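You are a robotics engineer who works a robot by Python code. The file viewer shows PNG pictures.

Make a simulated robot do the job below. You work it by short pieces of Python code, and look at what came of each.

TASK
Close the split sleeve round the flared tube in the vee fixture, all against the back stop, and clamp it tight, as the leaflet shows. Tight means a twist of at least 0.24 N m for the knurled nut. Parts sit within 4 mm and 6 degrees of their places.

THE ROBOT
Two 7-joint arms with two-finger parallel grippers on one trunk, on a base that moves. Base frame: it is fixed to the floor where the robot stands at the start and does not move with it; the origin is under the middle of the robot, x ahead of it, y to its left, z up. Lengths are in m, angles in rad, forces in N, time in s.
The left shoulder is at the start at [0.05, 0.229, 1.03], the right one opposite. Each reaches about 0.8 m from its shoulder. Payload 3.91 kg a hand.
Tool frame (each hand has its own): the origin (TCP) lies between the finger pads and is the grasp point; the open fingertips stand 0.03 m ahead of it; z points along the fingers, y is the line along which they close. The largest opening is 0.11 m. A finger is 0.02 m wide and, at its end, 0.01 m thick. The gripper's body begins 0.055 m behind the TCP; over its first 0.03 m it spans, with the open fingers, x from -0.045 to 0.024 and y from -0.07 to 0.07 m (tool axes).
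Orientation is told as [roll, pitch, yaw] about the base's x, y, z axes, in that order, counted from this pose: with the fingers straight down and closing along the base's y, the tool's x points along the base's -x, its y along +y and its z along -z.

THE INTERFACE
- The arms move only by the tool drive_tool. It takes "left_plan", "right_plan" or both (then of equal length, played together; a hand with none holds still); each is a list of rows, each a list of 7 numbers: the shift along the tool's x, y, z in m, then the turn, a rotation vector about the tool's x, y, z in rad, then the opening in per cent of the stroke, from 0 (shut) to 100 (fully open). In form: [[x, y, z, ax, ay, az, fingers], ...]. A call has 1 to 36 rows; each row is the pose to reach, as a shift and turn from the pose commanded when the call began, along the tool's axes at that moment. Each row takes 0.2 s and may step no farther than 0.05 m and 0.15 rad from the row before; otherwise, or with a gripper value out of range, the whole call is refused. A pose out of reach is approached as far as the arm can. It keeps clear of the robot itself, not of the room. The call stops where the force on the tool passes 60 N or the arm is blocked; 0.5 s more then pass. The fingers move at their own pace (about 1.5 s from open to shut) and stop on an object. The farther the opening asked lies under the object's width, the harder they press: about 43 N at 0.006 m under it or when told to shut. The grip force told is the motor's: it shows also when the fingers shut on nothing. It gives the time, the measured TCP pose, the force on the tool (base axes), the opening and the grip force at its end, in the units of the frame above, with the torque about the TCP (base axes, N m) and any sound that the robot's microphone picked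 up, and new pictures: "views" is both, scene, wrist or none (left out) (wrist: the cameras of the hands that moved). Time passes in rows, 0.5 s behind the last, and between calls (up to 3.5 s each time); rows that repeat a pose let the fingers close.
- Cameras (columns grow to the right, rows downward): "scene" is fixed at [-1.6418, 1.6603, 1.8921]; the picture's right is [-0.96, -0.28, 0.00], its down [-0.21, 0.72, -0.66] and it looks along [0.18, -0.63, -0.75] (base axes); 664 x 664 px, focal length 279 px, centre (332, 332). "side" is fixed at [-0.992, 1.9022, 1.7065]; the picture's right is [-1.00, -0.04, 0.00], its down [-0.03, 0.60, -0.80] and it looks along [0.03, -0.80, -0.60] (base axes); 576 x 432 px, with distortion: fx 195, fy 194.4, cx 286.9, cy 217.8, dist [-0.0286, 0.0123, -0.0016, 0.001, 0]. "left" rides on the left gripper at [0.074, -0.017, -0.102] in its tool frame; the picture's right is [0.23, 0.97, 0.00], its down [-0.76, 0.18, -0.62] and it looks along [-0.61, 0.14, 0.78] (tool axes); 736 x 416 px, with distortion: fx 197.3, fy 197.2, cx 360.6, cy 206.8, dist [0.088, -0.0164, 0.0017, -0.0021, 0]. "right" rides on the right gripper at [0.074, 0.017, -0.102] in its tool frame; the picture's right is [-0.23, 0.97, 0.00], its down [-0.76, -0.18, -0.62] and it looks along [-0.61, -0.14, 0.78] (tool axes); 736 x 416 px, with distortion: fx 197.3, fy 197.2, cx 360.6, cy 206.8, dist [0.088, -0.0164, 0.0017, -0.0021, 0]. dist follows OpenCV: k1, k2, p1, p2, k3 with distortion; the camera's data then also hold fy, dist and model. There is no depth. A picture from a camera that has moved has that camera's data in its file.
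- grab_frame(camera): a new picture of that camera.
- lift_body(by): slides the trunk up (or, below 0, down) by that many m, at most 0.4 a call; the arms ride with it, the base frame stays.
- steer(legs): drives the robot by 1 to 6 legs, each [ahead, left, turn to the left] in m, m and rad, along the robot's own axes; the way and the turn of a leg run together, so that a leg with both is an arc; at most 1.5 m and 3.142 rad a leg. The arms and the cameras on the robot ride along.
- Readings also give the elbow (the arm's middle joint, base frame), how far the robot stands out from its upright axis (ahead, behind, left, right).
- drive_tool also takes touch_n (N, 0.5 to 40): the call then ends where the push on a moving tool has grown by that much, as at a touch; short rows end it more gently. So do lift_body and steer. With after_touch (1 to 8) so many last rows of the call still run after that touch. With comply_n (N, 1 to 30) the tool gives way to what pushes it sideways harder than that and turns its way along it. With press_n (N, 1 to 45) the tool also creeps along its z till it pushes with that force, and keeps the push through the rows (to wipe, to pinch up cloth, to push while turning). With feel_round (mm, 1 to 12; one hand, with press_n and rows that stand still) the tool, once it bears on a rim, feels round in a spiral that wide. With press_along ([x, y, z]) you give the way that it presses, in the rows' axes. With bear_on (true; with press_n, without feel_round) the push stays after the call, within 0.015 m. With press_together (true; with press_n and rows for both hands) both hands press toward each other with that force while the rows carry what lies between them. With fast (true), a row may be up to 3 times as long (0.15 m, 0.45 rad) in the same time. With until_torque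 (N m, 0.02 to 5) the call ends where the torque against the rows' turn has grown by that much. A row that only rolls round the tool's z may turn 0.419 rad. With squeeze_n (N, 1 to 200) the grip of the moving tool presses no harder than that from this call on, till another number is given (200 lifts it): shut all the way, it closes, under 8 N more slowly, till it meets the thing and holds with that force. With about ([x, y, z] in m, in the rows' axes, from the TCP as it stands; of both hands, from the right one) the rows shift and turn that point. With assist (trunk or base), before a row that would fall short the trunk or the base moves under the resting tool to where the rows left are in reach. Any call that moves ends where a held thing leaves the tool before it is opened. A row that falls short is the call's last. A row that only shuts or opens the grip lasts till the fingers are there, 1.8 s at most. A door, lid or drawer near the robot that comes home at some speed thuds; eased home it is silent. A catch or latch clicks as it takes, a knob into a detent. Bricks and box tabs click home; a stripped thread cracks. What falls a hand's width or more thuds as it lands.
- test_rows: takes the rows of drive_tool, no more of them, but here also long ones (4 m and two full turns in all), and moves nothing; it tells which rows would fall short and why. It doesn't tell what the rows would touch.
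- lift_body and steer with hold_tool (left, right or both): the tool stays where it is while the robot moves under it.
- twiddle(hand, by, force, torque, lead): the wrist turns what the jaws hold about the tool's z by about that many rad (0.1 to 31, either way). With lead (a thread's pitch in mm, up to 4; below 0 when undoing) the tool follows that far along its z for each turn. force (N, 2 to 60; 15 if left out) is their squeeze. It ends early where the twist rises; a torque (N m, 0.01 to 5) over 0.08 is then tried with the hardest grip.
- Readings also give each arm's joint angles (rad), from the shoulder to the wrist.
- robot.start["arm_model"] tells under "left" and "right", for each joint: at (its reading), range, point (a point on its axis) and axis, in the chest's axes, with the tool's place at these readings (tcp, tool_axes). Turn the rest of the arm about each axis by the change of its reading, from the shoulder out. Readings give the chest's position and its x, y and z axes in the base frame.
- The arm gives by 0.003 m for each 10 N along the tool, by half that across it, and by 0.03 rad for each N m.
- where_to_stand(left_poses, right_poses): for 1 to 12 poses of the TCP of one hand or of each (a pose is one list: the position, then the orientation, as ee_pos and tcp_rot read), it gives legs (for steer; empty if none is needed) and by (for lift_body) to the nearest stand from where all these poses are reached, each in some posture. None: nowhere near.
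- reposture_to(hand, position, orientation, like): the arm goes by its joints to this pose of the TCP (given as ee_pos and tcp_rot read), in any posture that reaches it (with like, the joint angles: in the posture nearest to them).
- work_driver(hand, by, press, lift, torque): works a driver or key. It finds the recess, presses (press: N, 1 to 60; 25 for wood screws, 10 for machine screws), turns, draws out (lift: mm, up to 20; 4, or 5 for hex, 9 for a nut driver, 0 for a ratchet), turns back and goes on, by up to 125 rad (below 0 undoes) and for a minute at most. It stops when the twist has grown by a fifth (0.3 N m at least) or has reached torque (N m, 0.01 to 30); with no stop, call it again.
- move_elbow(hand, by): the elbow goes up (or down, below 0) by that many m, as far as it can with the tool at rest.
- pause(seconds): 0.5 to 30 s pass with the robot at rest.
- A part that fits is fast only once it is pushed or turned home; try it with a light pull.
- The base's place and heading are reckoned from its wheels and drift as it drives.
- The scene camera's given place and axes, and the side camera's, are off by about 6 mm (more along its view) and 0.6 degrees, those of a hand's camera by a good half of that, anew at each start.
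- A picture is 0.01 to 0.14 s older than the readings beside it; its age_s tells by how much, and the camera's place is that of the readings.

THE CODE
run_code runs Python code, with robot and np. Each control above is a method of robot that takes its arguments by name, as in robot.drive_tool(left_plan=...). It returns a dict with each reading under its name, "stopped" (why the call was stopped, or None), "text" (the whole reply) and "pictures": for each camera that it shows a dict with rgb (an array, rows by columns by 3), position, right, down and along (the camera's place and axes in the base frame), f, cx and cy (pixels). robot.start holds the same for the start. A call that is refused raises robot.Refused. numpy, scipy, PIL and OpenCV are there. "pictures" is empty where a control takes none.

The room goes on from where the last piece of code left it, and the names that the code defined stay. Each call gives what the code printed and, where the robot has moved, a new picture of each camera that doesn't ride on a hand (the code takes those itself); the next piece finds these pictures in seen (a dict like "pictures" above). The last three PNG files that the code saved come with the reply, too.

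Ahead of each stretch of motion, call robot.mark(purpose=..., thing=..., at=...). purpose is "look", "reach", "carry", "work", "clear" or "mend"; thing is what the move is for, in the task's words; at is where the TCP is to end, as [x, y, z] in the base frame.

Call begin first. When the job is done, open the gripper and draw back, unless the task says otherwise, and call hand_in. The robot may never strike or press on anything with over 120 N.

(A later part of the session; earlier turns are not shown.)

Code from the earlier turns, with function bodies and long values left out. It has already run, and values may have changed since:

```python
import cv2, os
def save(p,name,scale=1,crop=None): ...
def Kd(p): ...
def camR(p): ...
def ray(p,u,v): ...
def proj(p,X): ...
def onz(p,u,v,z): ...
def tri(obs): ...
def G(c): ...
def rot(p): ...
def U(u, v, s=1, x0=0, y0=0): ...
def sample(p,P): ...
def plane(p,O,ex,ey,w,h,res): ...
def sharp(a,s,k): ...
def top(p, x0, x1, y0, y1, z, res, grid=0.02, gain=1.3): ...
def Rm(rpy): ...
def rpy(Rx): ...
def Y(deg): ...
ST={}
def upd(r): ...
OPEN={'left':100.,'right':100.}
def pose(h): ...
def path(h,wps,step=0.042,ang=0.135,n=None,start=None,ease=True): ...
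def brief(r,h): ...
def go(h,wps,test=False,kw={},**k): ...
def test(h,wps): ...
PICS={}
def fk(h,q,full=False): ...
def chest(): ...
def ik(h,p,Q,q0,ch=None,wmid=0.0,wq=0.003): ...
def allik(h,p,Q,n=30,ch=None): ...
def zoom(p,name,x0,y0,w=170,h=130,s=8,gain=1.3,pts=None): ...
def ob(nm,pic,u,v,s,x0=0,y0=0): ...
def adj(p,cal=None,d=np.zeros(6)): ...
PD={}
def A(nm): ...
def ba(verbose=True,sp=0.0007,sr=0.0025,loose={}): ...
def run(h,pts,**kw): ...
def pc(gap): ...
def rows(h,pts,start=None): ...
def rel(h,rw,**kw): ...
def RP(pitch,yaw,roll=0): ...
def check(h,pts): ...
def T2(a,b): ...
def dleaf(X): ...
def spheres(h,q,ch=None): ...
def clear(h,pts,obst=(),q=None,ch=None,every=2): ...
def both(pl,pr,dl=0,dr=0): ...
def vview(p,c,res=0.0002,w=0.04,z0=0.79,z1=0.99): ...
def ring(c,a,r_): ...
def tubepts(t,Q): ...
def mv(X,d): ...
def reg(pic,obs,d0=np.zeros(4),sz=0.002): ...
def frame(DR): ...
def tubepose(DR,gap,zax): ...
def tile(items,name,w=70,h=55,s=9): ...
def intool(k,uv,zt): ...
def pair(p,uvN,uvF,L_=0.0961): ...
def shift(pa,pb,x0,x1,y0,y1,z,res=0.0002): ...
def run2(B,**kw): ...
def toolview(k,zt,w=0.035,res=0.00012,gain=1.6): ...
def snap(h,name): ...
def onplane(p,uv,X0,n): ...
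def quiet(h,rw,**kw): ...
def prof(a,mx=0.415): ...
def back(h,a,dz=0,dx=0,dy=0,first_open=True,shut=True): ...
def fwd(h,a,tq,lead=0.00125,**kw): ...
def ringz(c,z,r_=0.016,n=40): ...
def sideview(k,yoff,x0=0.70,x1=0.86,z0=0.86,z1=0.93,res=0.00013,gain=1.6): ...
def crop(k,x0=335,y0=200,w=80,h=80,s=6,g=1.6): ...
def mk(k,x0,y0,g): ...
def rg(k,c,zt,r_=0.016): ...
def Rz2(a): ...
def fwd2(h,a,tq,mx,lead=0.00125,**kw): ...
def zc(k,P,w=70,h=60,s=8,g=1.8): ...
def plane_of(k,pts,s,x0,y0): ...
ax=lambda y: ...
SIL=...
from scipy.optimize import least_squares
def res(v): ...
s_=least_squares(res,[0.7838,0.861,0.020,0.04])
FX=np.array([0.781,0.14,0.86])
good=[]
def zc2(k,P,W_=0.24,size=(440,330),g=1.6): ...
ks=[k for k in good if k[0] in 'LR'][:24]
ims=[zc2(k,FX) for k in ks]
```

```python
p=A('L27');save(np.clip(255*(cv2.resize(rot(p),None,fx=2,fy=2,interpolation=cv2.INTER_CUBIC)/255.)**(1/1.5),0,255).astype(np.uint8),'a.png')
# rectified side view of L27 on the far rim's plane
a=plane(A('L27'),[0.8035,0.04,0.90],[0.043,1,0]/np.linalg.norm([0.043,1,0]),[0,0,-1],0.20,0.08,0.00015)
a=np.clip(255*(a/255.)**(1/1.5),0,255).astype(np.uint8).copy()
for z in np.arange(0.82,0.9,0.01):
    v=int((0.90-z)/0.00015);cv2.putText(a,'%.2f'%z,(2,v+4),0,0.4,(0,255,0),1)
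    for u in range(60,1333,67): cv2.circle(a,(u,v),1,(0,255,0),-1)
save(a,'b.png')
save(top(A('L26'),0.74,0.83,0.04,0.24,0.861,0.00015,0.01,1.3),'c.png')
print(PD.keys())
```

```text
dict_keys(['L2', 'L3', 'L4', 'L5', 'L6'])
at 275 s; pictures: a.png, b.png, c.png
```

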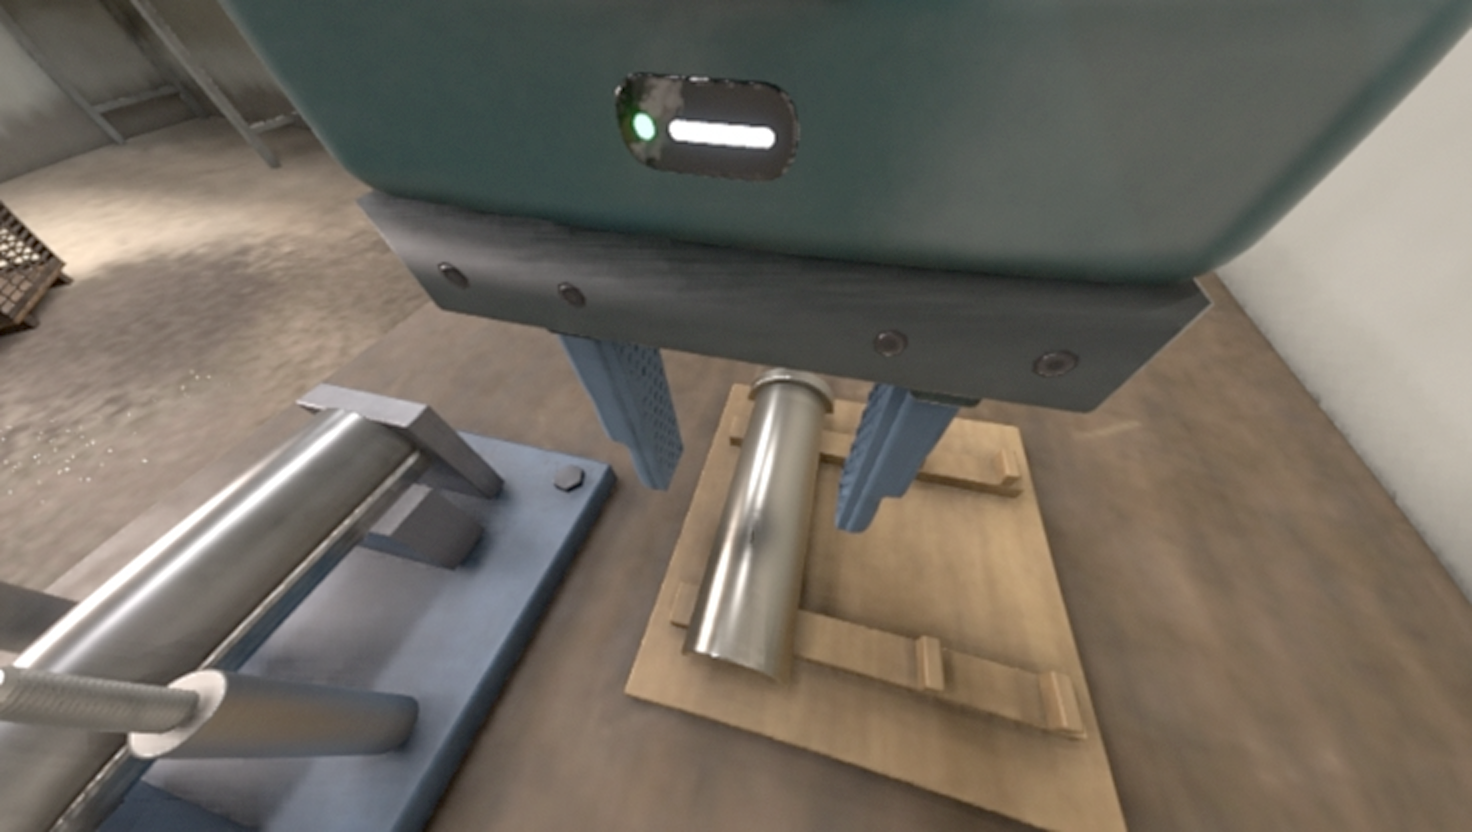

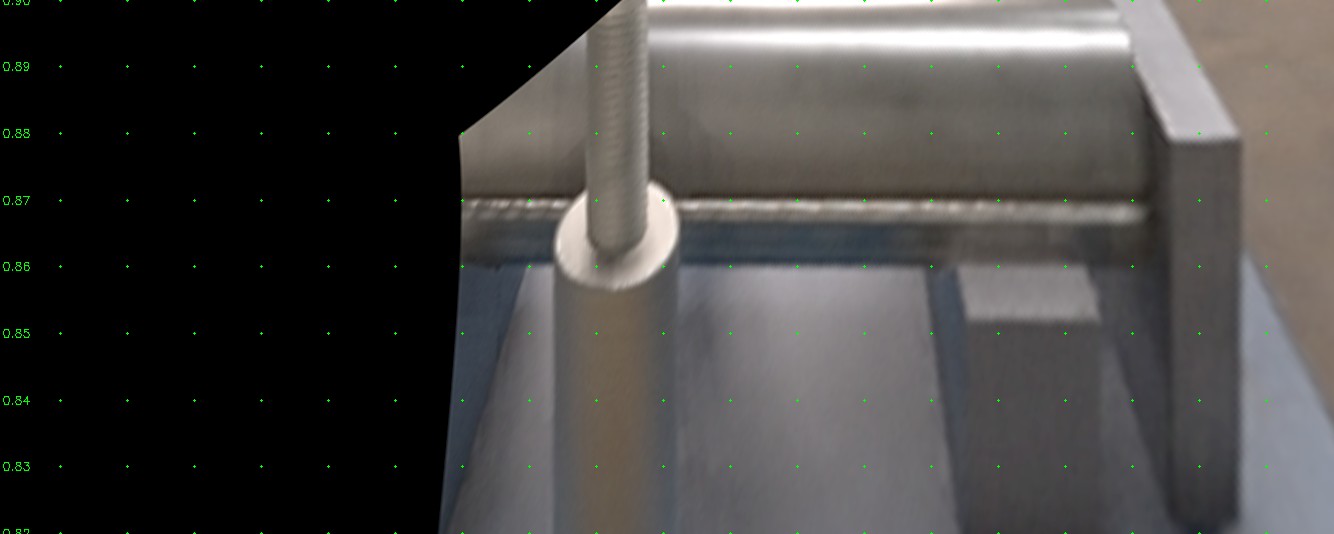

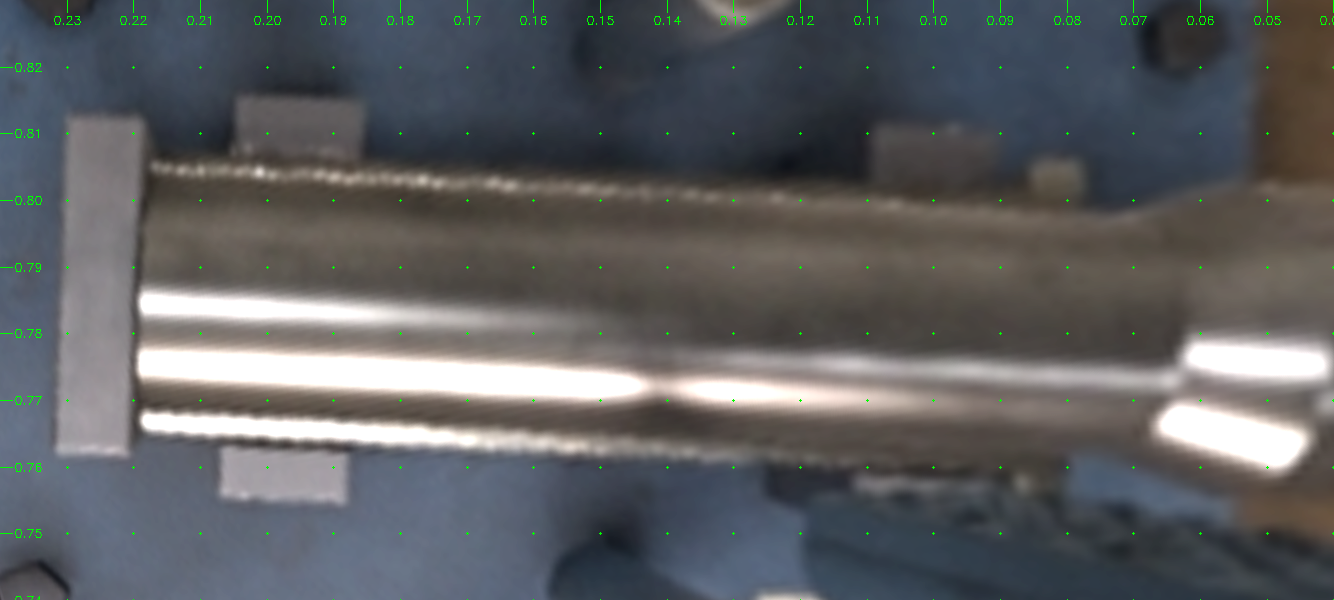

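```python
def sv(k,xa,y0=0.05,y1=0.24,z0=0.82,z1=0.90,res=0.00015,g=1.8):
    d=np.array([0.043,1,0]);d/=np.linalg.norm(d)
    a=plane(A(k),[xa+0.043*(y0-0.19),y0,z1],d,[0,0,-1],y1-y0,z1-z0,res)
    a=np.clip(255*(a/255.)**(1/g),0,255).astype(np.uint8).copy()
    for z in np.arange(z0,z1,0.005):
        v=int((z1-z)/res);cv2.putText(a,'%.3f'%z,(2,v+4),0,0.4,(0,255,0),1)
        for u in range(67,a.shape[1],67): cv2.circle(a,(u,v),1,(0,255,0),-1)
    cv2.putText(a,k,(70,20),0,0.7,(0,255,0),2);return a
save(np.vstack([sv('d1r',0.763,z0=0.83),sv('d0r',0.763,z0=0.83),sv('R35',0.765,z0=0.83)]),'a.png')
save(np.vstack([sv('e2r',0.8045,z0=0.83,g=2.3),sv('c1',0.8045,z0=0.83,g=2.3),sv('L43',0.8045,z0=0.83,g=2.3)]),'b.png')
save(np.vstack([top(A(k),0.745,0.825,0.04,0.24,0.861,0.00015,0.01,1.4) for k in ('c3','L9')]),'c.png')
```

```text
at 275 s; pictures: a.png, b.png, c.png
```

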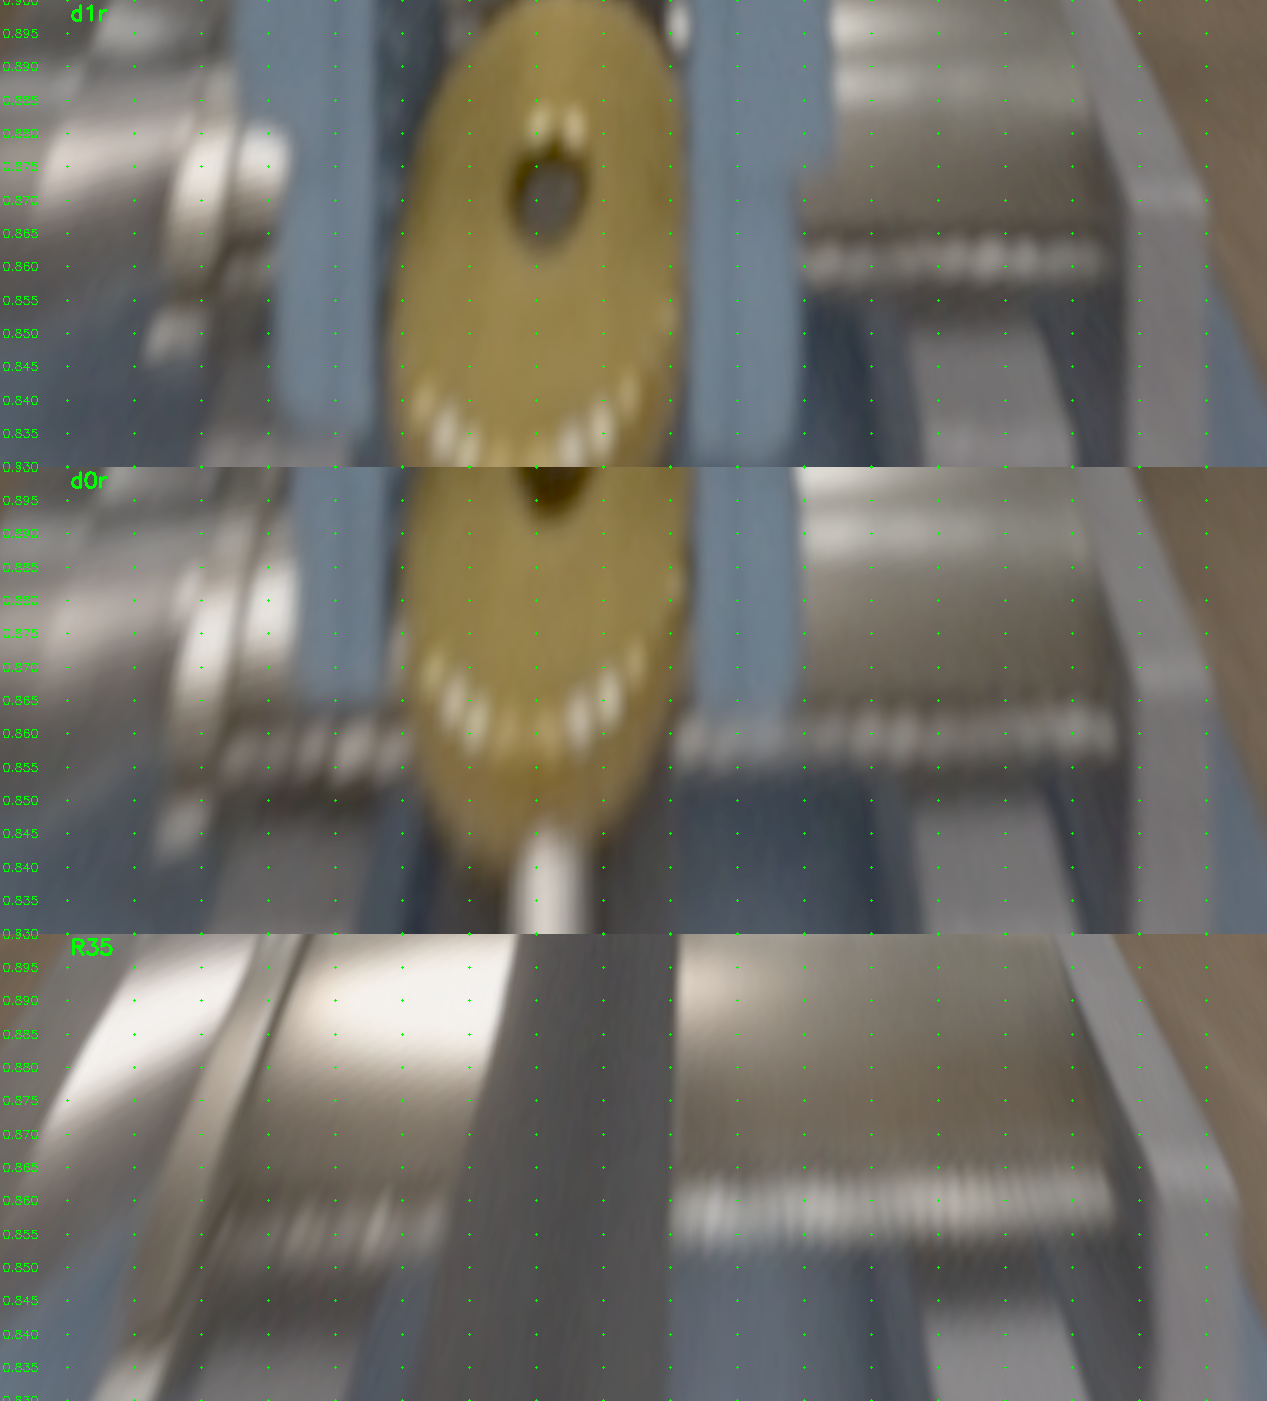

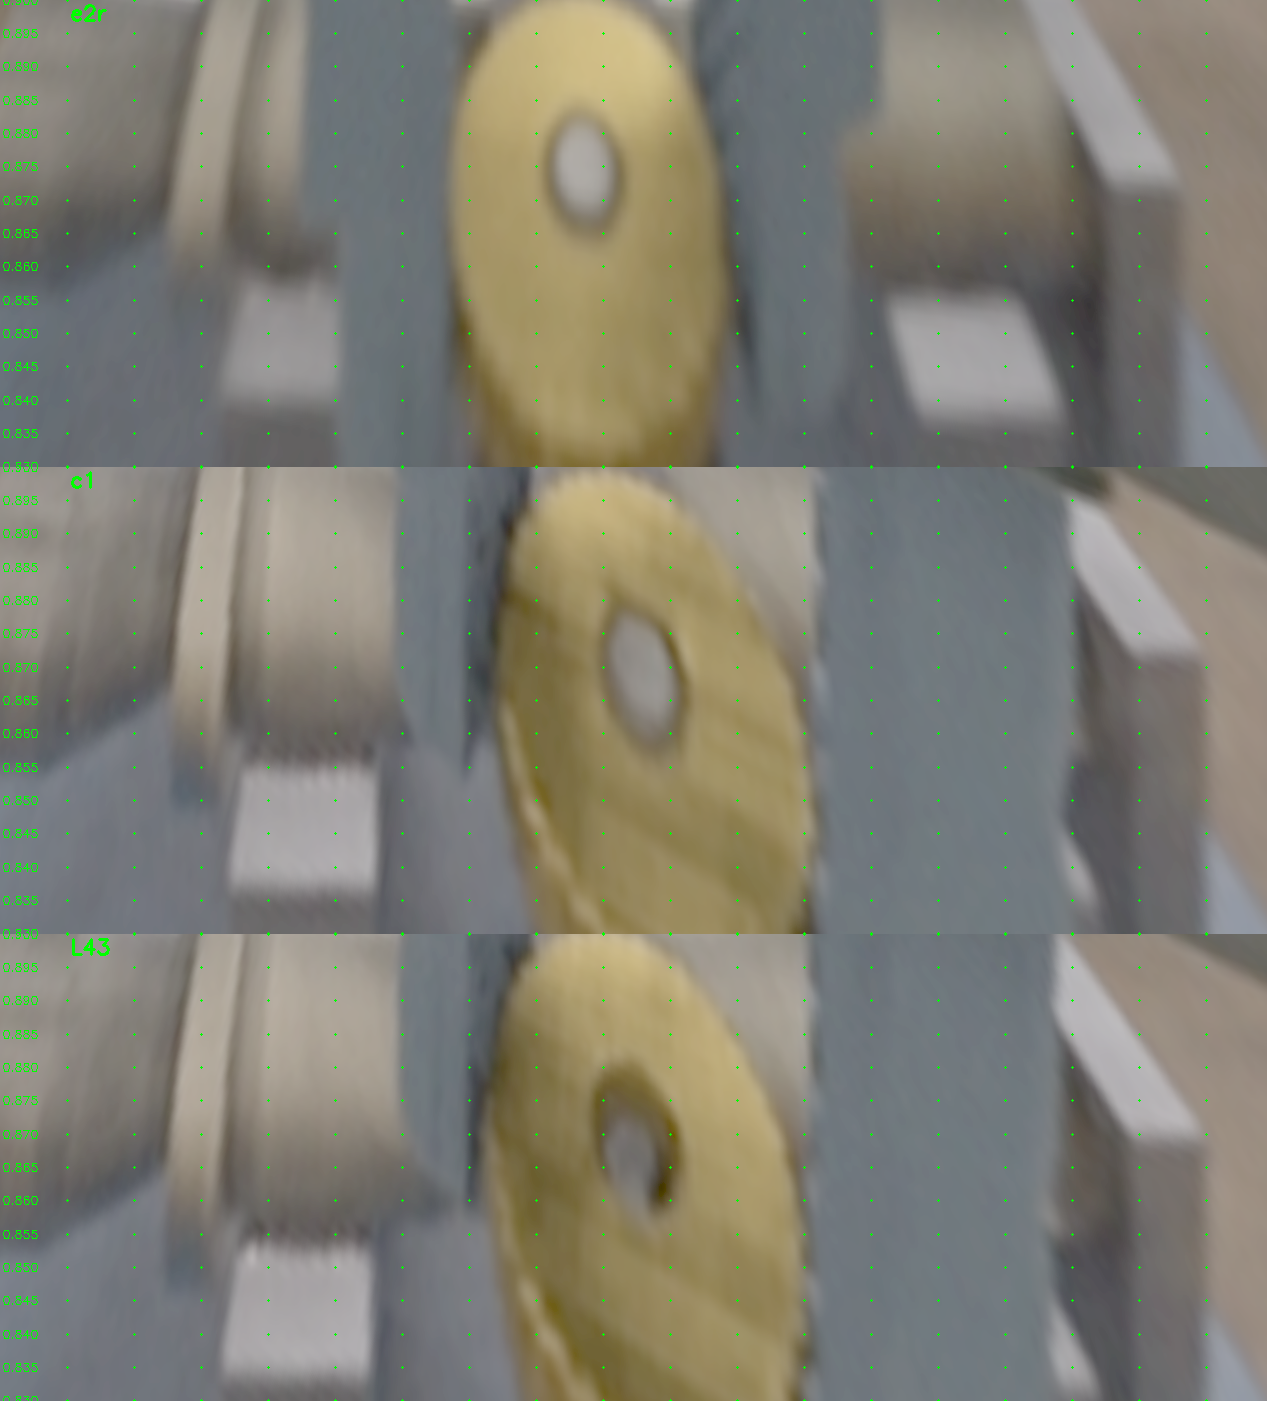

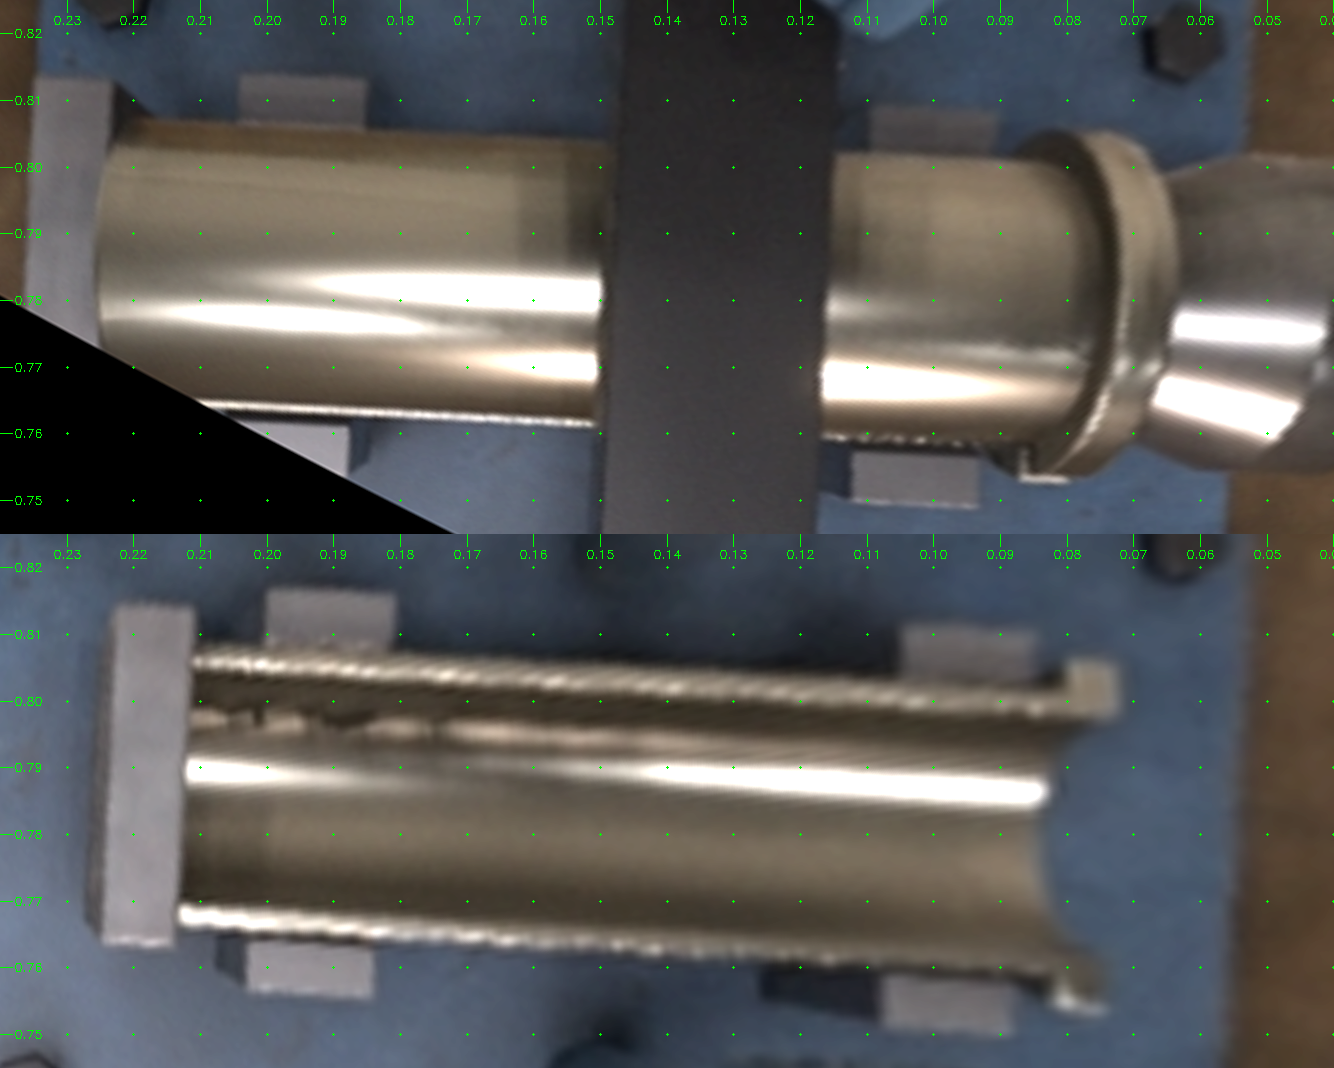

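```python
p0,Q0=pose('right');yr=np.degrees(ST['right_tcp_rot'][2])
OPEN['right']=pc(0.046)
RE=np.array([0.745,-0.05,1.09])
pr=path('right',[(p0+[0,0,0.024],Q0,0.055),(np.array([0.81,0.10,1.02]),Y(yr+15),0.07),(RE,Y(yr+45),0.085)],step=0.035)
V2=np.array([0.668,0.235,0.910]);RV2=RP(-55,-88)
pl=path('left',[(np.array([0.70,0.255,0.942]),RP(-55,-90),0.09),(V2,RV2,0.09)],step=0.02)
print(len(pl),len(pr));clear('right',pr,every=1)
check('left',pl);check('right',pr)
for P_,Q_,o_ in pl:
    print(P_.round(3),[(P_+Q_@np.array(v)).round(3) for v in ([0.01,0.055,0.03],[0.024,0.07,-0.055],[0.10,-0.017,-0.102])])
```

```text
7 10
right end q [ 1.92  0.27 -1.43  1.96 -1.17  1.65  0.87] err 0.0 elbow [ 0.777 -0.347  1.248] {'leaf': (0.086, 'up', 0)}
7 rows: every row is in reach
10 rows: every row is in reach
[0.747 0.268 0.959] [array([0.802, 0.247, 0.934]), array([0.819, 0.325, 0.972]), array([0.735, 0.409, 0.936])]
[0.728 0.264 0.955] [array([0.783, 0.244, 0.929]), array([0.8  , 0.321, 0.967]), array([0.714, 0.405, 0.931])]
[0.71  0.259 0.947] [array([0.765, 0.24 , 0.922]), array([0.781, 0.317, 0.959]), array([0.695, 0.4  , 0.924])]
[0.694 0.252 0.938] [array([0.749, 0.234, 0.913]), array([0.764, 0.312, 0.95 ]), array([0.676, 0.393, 0.915])]
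[0.68  0.245 0.926] [array([0.736, 0.227, 0.9  ]), array([0.749, 0.305, 0.938]), array([0.66 , 0.385, 0.902])]
[0.672 0.238 0.915] [array([0.727, 0.221, 0.89 ]), array([0.74 , 0.299, 0.927]), array([0.65 , 0.378, 0.892])]
[0.668 0.235 0.91 ] [array([0.724, 0.218, 0.885]), array([0.736, 0.296, 0.922]), array([0.646, 0.375, 0.887])]
at 275 s; pictures: scene, side
```

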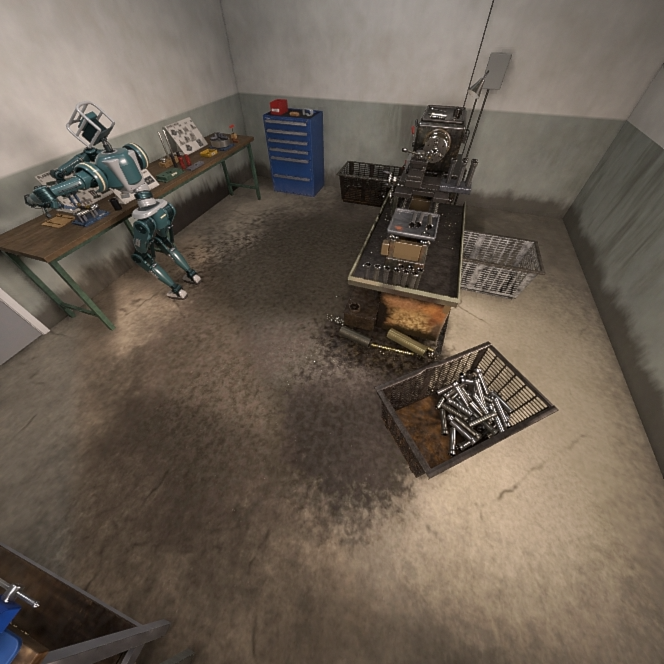

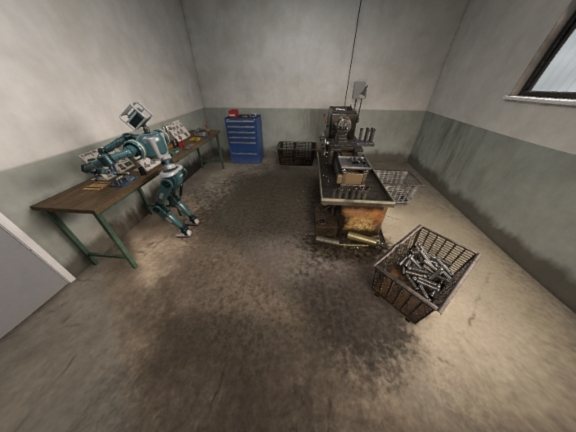

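```python
robot.mark(purpose='clear',thing='knurled nut (back stud)',at=[float(x) for x in RE])
Bp=both(pl,pr,1,0)
Bp['right_plan']=[[0,0,0,0,0,0,pc(0.046)],[0,0,-0.008,0,0,0,pc(0.05)]]+Bp['right_plan']
Bp['left_plan']=[[0,0,0,0,0,0,OPEN['left']]]*2+Bp['left_plan']
r=run2(Bp)
p=snap('left','f0');q=snap('right','f0r')
save(np.vstack([cv2.resize(np.clip(255*(rot(k)/255.)**(1/1.4),0,255).astype(np.uint8),None,fx=1.6,fy=1.6,interpolation=cv2.INTER_CUBIC) for k in (p,q)]),'a.png')
save(sv('f0',0.763,z0=0.82,z1=0.925),'b.png')
```

```text
t 277.7 stopped: None
  left ee_pos [0.6696, 0.2342, 0.9098]
  left tcp_rot [-0.004, -0.962, -1.535]
  left contact_force [-0.8, 0.6, 0.9]
  left torque [0.02, 0.0, 0.02]
  left finger_gap 0.0903
  left grip_force 0.0
  left joint angles [0.578, 1.89, -1.264, 2.218, 2.674, -0.866, -2.0]
  left elbow [0.4476, 0.4696, 1.2087]
  chest [0.4394, -0.0589, 1.1416]
   ["left joints allow a turn about the tool's z of: [1.047, -5.061]", "right joints allow a turn about the tool's z of: [2.967, -4.014]", 'stops so far: 1']
t 277.7 stopped: None
  right ee_pos [0.7418, -0.0484, 1.0899]
  right tcp_rot [0.0, 0.004, -2.295]
  right contact_force [0.3, 0.7, 0.0]
  right torque [0.02, 0.01, 0.01]
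  right finger_gap 0.0841
  right grip_force 0.0
  right joint angles [1.925, 0.262, -1.431, 1.962, -1.168, 1.644, 0.899]
  right elbow [0.7767, -0.3475, 1.2501]
  chest [0.4394, -0.0589, 1.1416]
   ["left joints allow a turn about the tool's z of: [1.047, -5.061]", "right joints allow a turn about the tool's z of: [2.967, -4.014]", 'stops so far: 1']
at 278 s; pictures: scene, side, a.png, b.png
```

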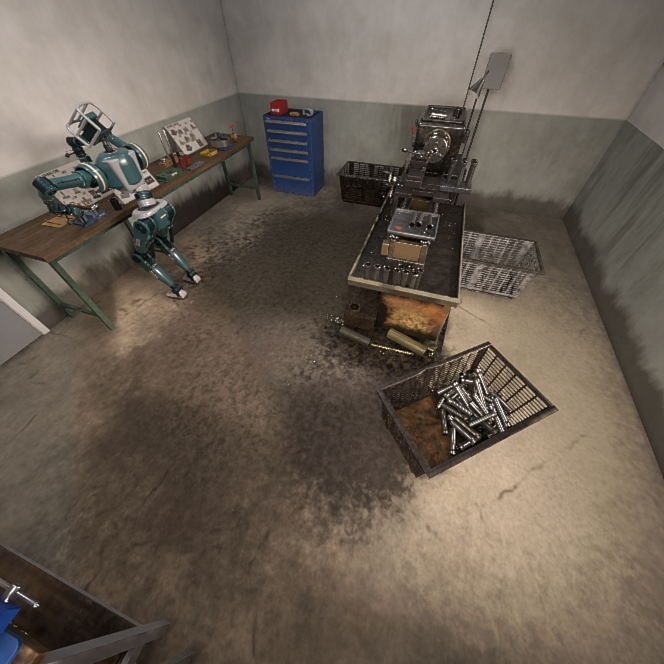

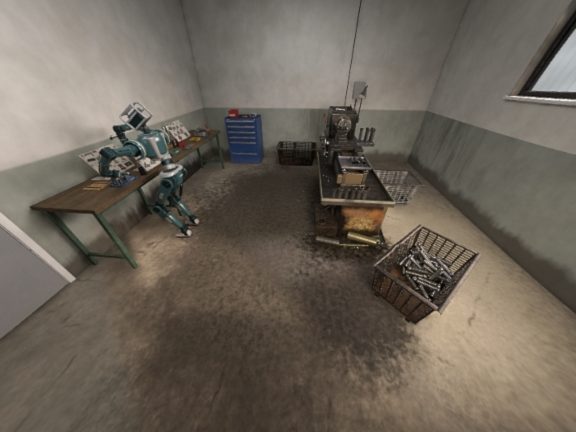

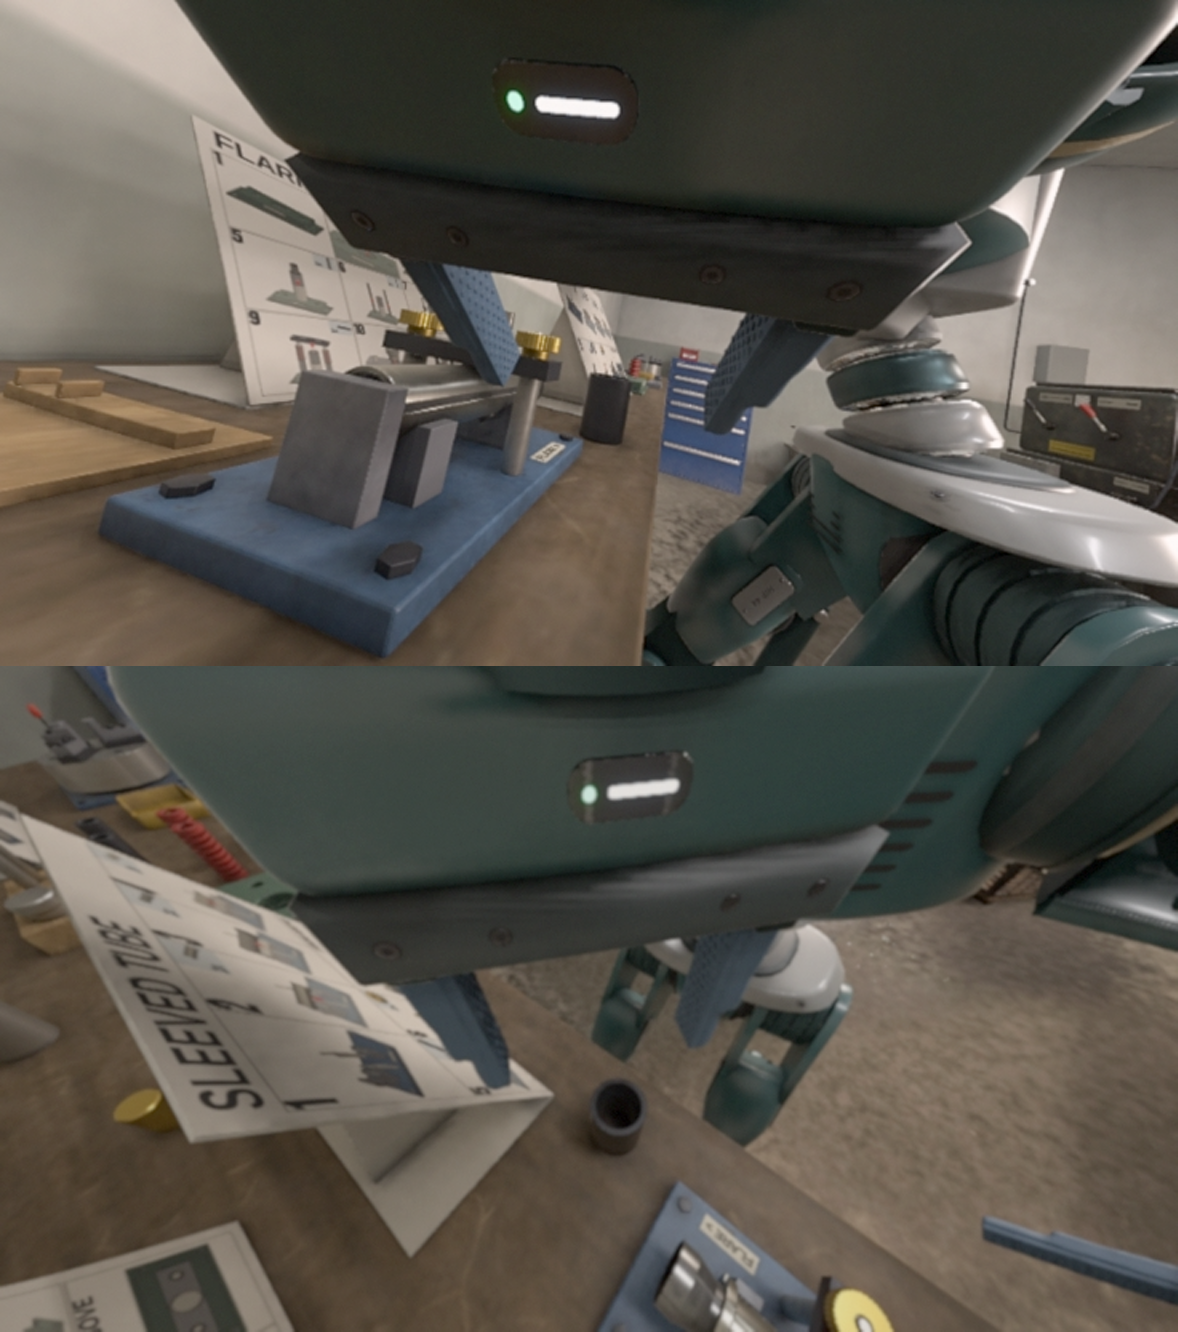

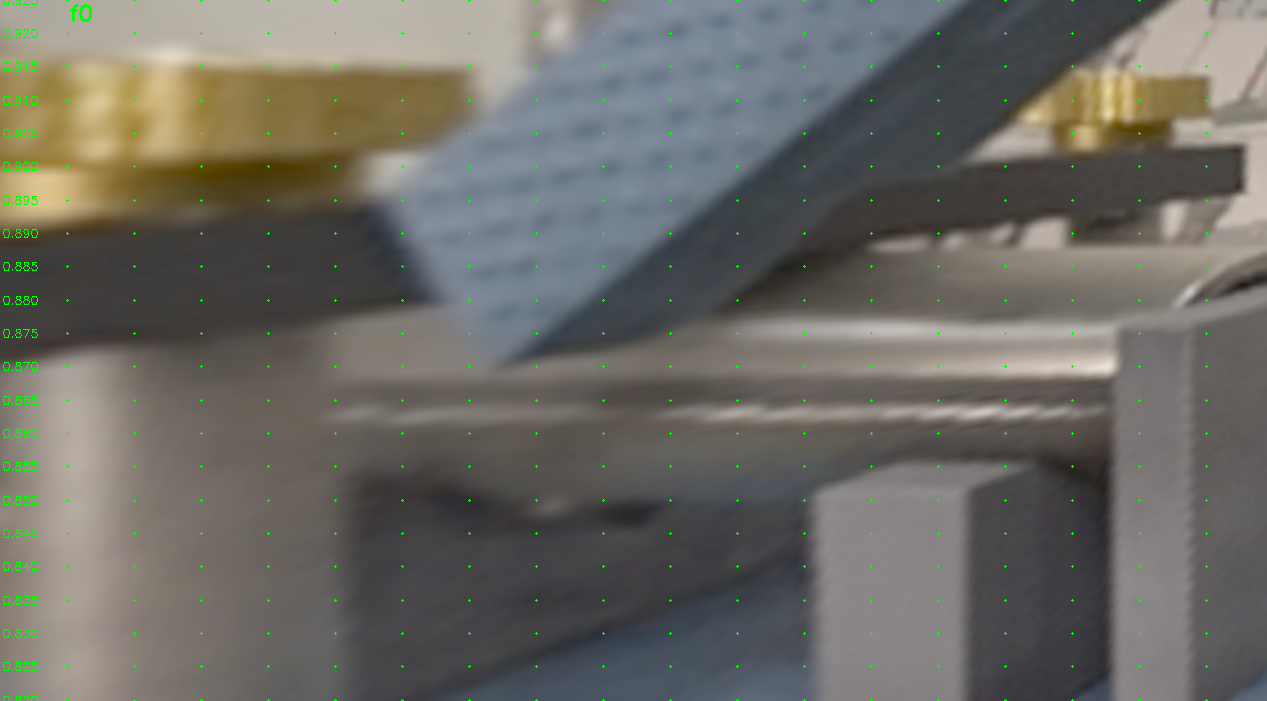

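```python
zoom(A('f0'),'a.png',210,215,130,70,11,1.5)
d=np.array([0.043,1,0]);d/=np.linalg.norm(d)
a=plane(A('f0'),[0.763+0.043*(0.15-0.19),0.15,0.895],d,[0,0,-1],0.05,0.055,0.0001).astype(float).mean(2)
import numpy as np
for j,(u0,u1) in enumerate(((50,200),(200,350),(350,500))):
    pr_=a[:,u0:u1].mean(1)
    print([ (round(0.895-v*0.0001,4),int(pr_[v])) for v in range(50,400,5)])
print(A('f0')['position'])
```

```text
[(0.89, 22), (0.8895, 22), (0.889, 22), (0.8885, 22), (0.888, 22), (0.8875, 22), (0.887, 21), (0.8865, 20), (0.886, 20), (0.8855, 19), (0.885, 19), (0.8845, 18), (0.884, 19), (0.8835, 19), (0.883, 19), (0.8825, 18), (0.882, 18), (0.8815, 19), (0.881, 19), (0.8805, 20), (0.88, 21), (0.8795, 22), (0.879, 24), (0.8785, 28), (0.878, 34), (0.8775, 43), (0.877, 55), (0.8765, 66), (0.876, 76), (0.8755, 80), (0.875, 79), (0.8745, 75), (0.874, 69), (0.8735, 65), (0.873, 63), (0.8725, 62), (0.872, 63), (0.8715, 65), (0.871, 67), (0.8705, 69), (0.87, 69), (0.8695, 68), (0.869, 61), (0.8685, 53), (0.868, 45), (0.8675, 42), (0.867, 40), (0.8665, 39), (0.866, 38), (0.8655, 37), (0.865, 40), (0.8645, 49), (0.864, 66), (0.8635, 88), (0.863, 100), (0.8625, 91), (0.862, 70), (0.8615, 54), (0.861, 45), (0.8605, 42), (0.86, 43), (0.8595, 44), (0.859, 44), (0.8585, 44), (0.858, 44), (0.8575, 43), (0.857, 42), (0.8565, 42), (0.856, 41), (0.8555, 40)]
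[(0.89, 16), (0.8895, 18), (0.889, 22), (0.8885, 29), (0.888, 32), (0.8875, 28), (0.887, 22), (0.8865, 21), (0.886, 21), (0.8855, 22), (0.885, 24), (0.8845, 25), (0.884, 26), (0.8835, 27), (0.883, 27), (0.8825, 28), (0.882, 28), (0.8815, 29), (0.881, 31), (0.8805, 32), (0.88, 33), (0.8795, 34), (0.879, 37), (0.8785, 41), (0.878, 50), (0.8775, 64), (0.877, 84), (0.8765, 108), (0.876, 126), (0.8755, 131), (0.875, 124), (0.8745, 108), (0.874, 92), (0.8735, 80), (0.873, 74), (0.8725, 72), (0.872, 73), (0.8715, 77), (0.871, 81), (0.8705, 84), (0.87, 87), (0.8695, 85), (0.869, 75), (0.8685, 61), (0.868, 51), (0.8675, 46), (0.867, 44), (0.8665, 44), (0.866, 42), (0.8655, 41), (0.865, 45), (0.8645, 56), (0.864, 75), (0.8635, 93), (0.863, 97), (0.8625, 84), (0.862, 63), (0.8615, 47), (0.861, 39), (0.8605, 38), (0.86, 39), (0.8595, 39), (0.859, 39), (0.8585, 38), (0.858, 37), (0.8575, 36), (0.857, 34), (0.8565, 33), (0.856, 33), (0.8555, 35)]
[(0.89, 41), (0.8895, 56), (0.889, 68), (0.8885, 72), (0.888, 70), (0.8875, 66), (0.887, 61), (0.8865, 59), (0.886, 57), (0.8855, 56), (0.885, 55), (0.8845, 54), (0.884, 54), (0.8835, 53), (0.883, 51), (0.8825, 49), (0.882, 47), (0.8815, 46), (0.881, 46), (0.8805, 45), (0.88, 44), (0.8795, 45), (0.879, 45), (0.8785, 47), (0.878, 49), (0.8775, 56), (0.877, 71), (0.8765, 94), (0.876, 118), (0.8755, 132), (0.875, 130), (0.8745, 118), (0.874, 103), (0.8735, 90), (0.873, 85), (0.8725, 85), (0.872, 90), (0.8715, 97), (0.871, 106), (0.8705, 115), (0.87, 121), (0.8695, 118), (0.869, 100), (0.8685, 74), (0.868, 53), (0.8675, 43), (0.867, 40), (0.8665, 40), (0.866, 39), (0.8655, 36), (0.865, 42), (0.8645, 60), (0.864, 93), (0.8635, 123), (0.863, 121), (0.8625, 89), (0.862, 58), (0.8615, 40), (0.861, 35), (0.8605, 36), (0.86, 36), (0.8595, 33), (0.859,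 31), (0.8585, 29), (0.858, 27), (0.8575, 25), (0.857, 24), (0.8565, 26), (0.856, 34), (0.8555, 48)]
[0.6494 0.3595 0.9119]
at 278 s; pictures: a.png
```

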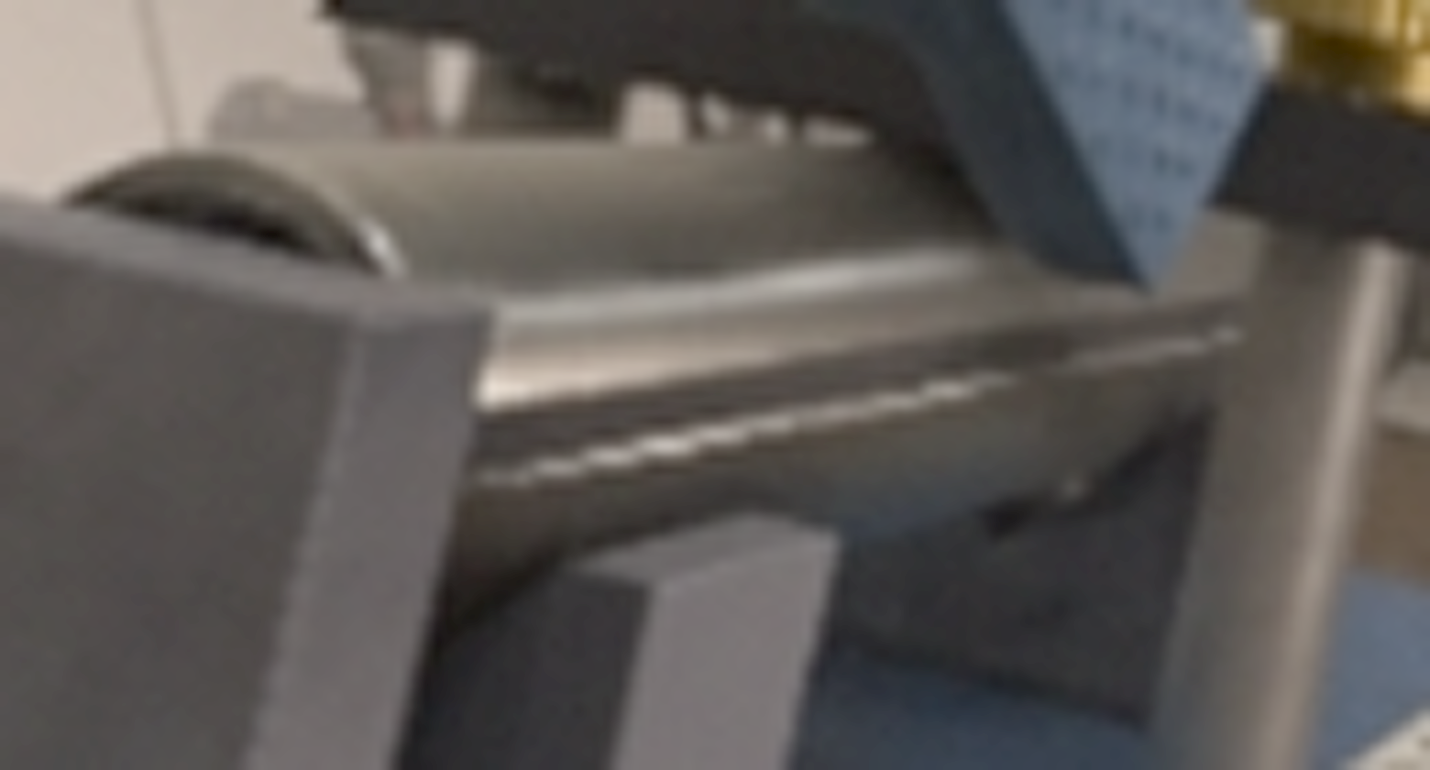

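```python
V3=np.array([0.897,0.217,0.902]);RV3=RP(-55,-100)
pl=path('left',[(np.array([0.70,0.245,0.94]),RP(-55,-90),0.085),(np.array([0.79,0.245,0.955]),RP(-55,-94),0.08),(np.array([0.875,0.228,0.935]),RP(-55,-98),0.07),(V3,RV3,0.07)],step=0.03)
check('left',pl)
for P_,Q_,o_ in pl:
    g=o_*0.0011/2+0.01
    print(P_.round(3),[(P_+Q_@np.array(v)).round(3) for v in ([0.01,g,0.03],[0.01,-g,0.03],[0.10,-0.017,-0.102])])
```

```text
10 rows: every row is in reach
[0.679 0.239 0.923] [array([0.734, 0.222, 0.897]), array([0.625, 0.219, 0.898]), array([0.659, 0.38 , 0.899])]
[0.703 0.245 0.941] [array([0.755, 0.226, 0.916]), array([0.65 , 0.226, 0.916]), array([0.686, 0.386, 0.918])]
[0.733 0.245 0.949] [array([0.784, 0.225, 0.923]), array([0.681, 0.228, 0.923]), array([0.72 , 0.386, 0.925])]
[0.764 0.245 0.954] [array([0.813, 0.224, 0.928]), array([0.712, 0.229, 0.928]), array([0.754, 0.387, 0.93 ])]
[0.795 0.245 0.955] [array([0.843, 0.222, 0.93 ]), array([0.744, 0.23 , 0.93 ]), array([0.788, 0.387, 0.932])]
[0.825 0.241 0.951] [array([0.871, 0.218, 0.926]), array([0.775, 0.227, 0.926]), array([0.822, 0.383, 0.928])]
[0.854 0.234 0.944] [array([0.898, 0.21 , 0.919]), array([0.806, 0.221, 0.919]), array([0.854, 0.376, 0.921])]
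[0.881 0.226 0.93 ] [array([0.922, 0.201, 0.905]), array([0.833, 0.214, 0.905]), array([0.885, 0.368, 0.907])]
[0.893 0.22  0.912] [array([0.934, 0.194, 0.886]), array([0.845, 0.209, 0.886]), array([0.899, 0.362, 0.888])]
[0.897 0.217 0.902] [array([0.938, 0.191, 0.877]), array([0.849, 0.206, 0.877]), array([0.905, 0.359, 0.879])]
at 278 s; pictures: scene, side
```

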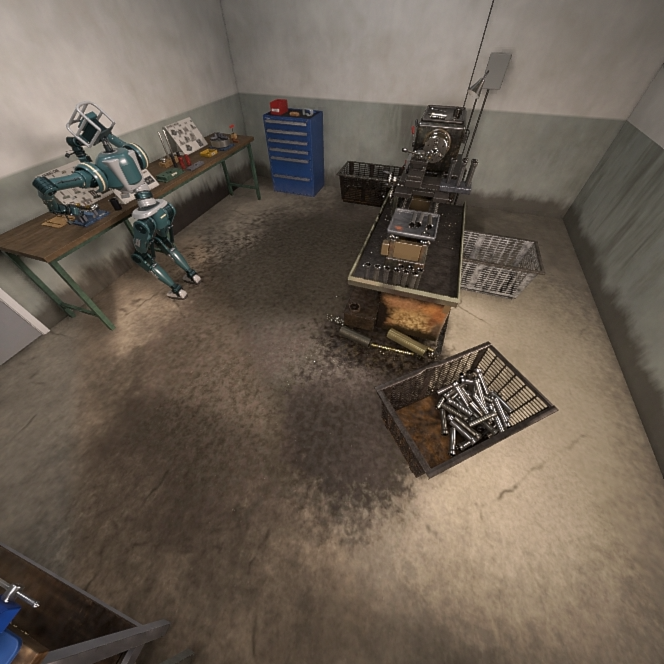

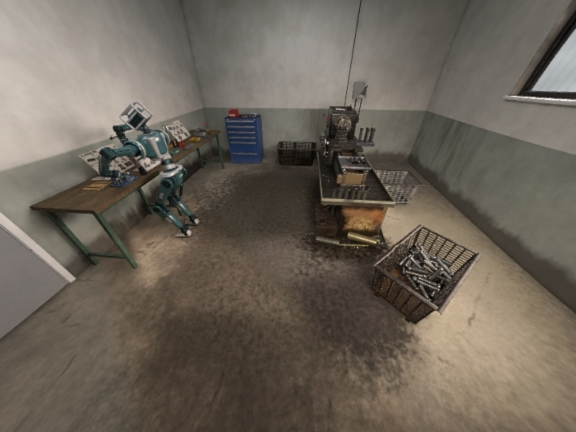

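```python
robot.mark(purpose='look',thing='split sleeve (far seam)',at=[float(x) for x in V3])
r=run('left',pl)
p=snap('left','f1')
save(cv2.resize(np.clip(255*(rot(p)/255.)**(1/1.4),0,255).astype(np.uint8),None,fx=2,fy=2,interpolation=cv2.INTER_CUBIC),'a.png')
save(sv('f1',0.8045,z0=0.82,z1=0.925),'b.png')
uv=proj(A('f1'),np.array([[0.8045,0.18,0.862]]))[0];print(735-uv[0],415-uv[1])
zoom(A('f1'),'c.png',int(735-uv[0])-65,int(415-uv[1])-40,130,75,11,1.7)
```

```text
t 280.2 stopped: None
  left ee_pos [0.8963, 0.217, 0.9023]
  left tcp_rot [-0.004, -0.957, -1.74]
  left contact_force [-1.0, 0.5, -0.2]
  left torque [-0.02, 0.05, -0.02]
  left finger_gap 0.0697
  left grip_force 0.0
  left joint angles [0.845, 1.002, -0.899, 1.375, 2.164, -1.491, -1.564]
  left elbow [0.6283, 0.4275, 1.0305]
  chest [0.4394, -0.0587, 1.1416]
   ["left joints allow a turn about the tool's z of: [1.396, -4.712]", 'stops so far: 1']
477.53056586898674 289.59227583221684
at 280 s; pictures: scene, side, a.png, b.png, c.png
```

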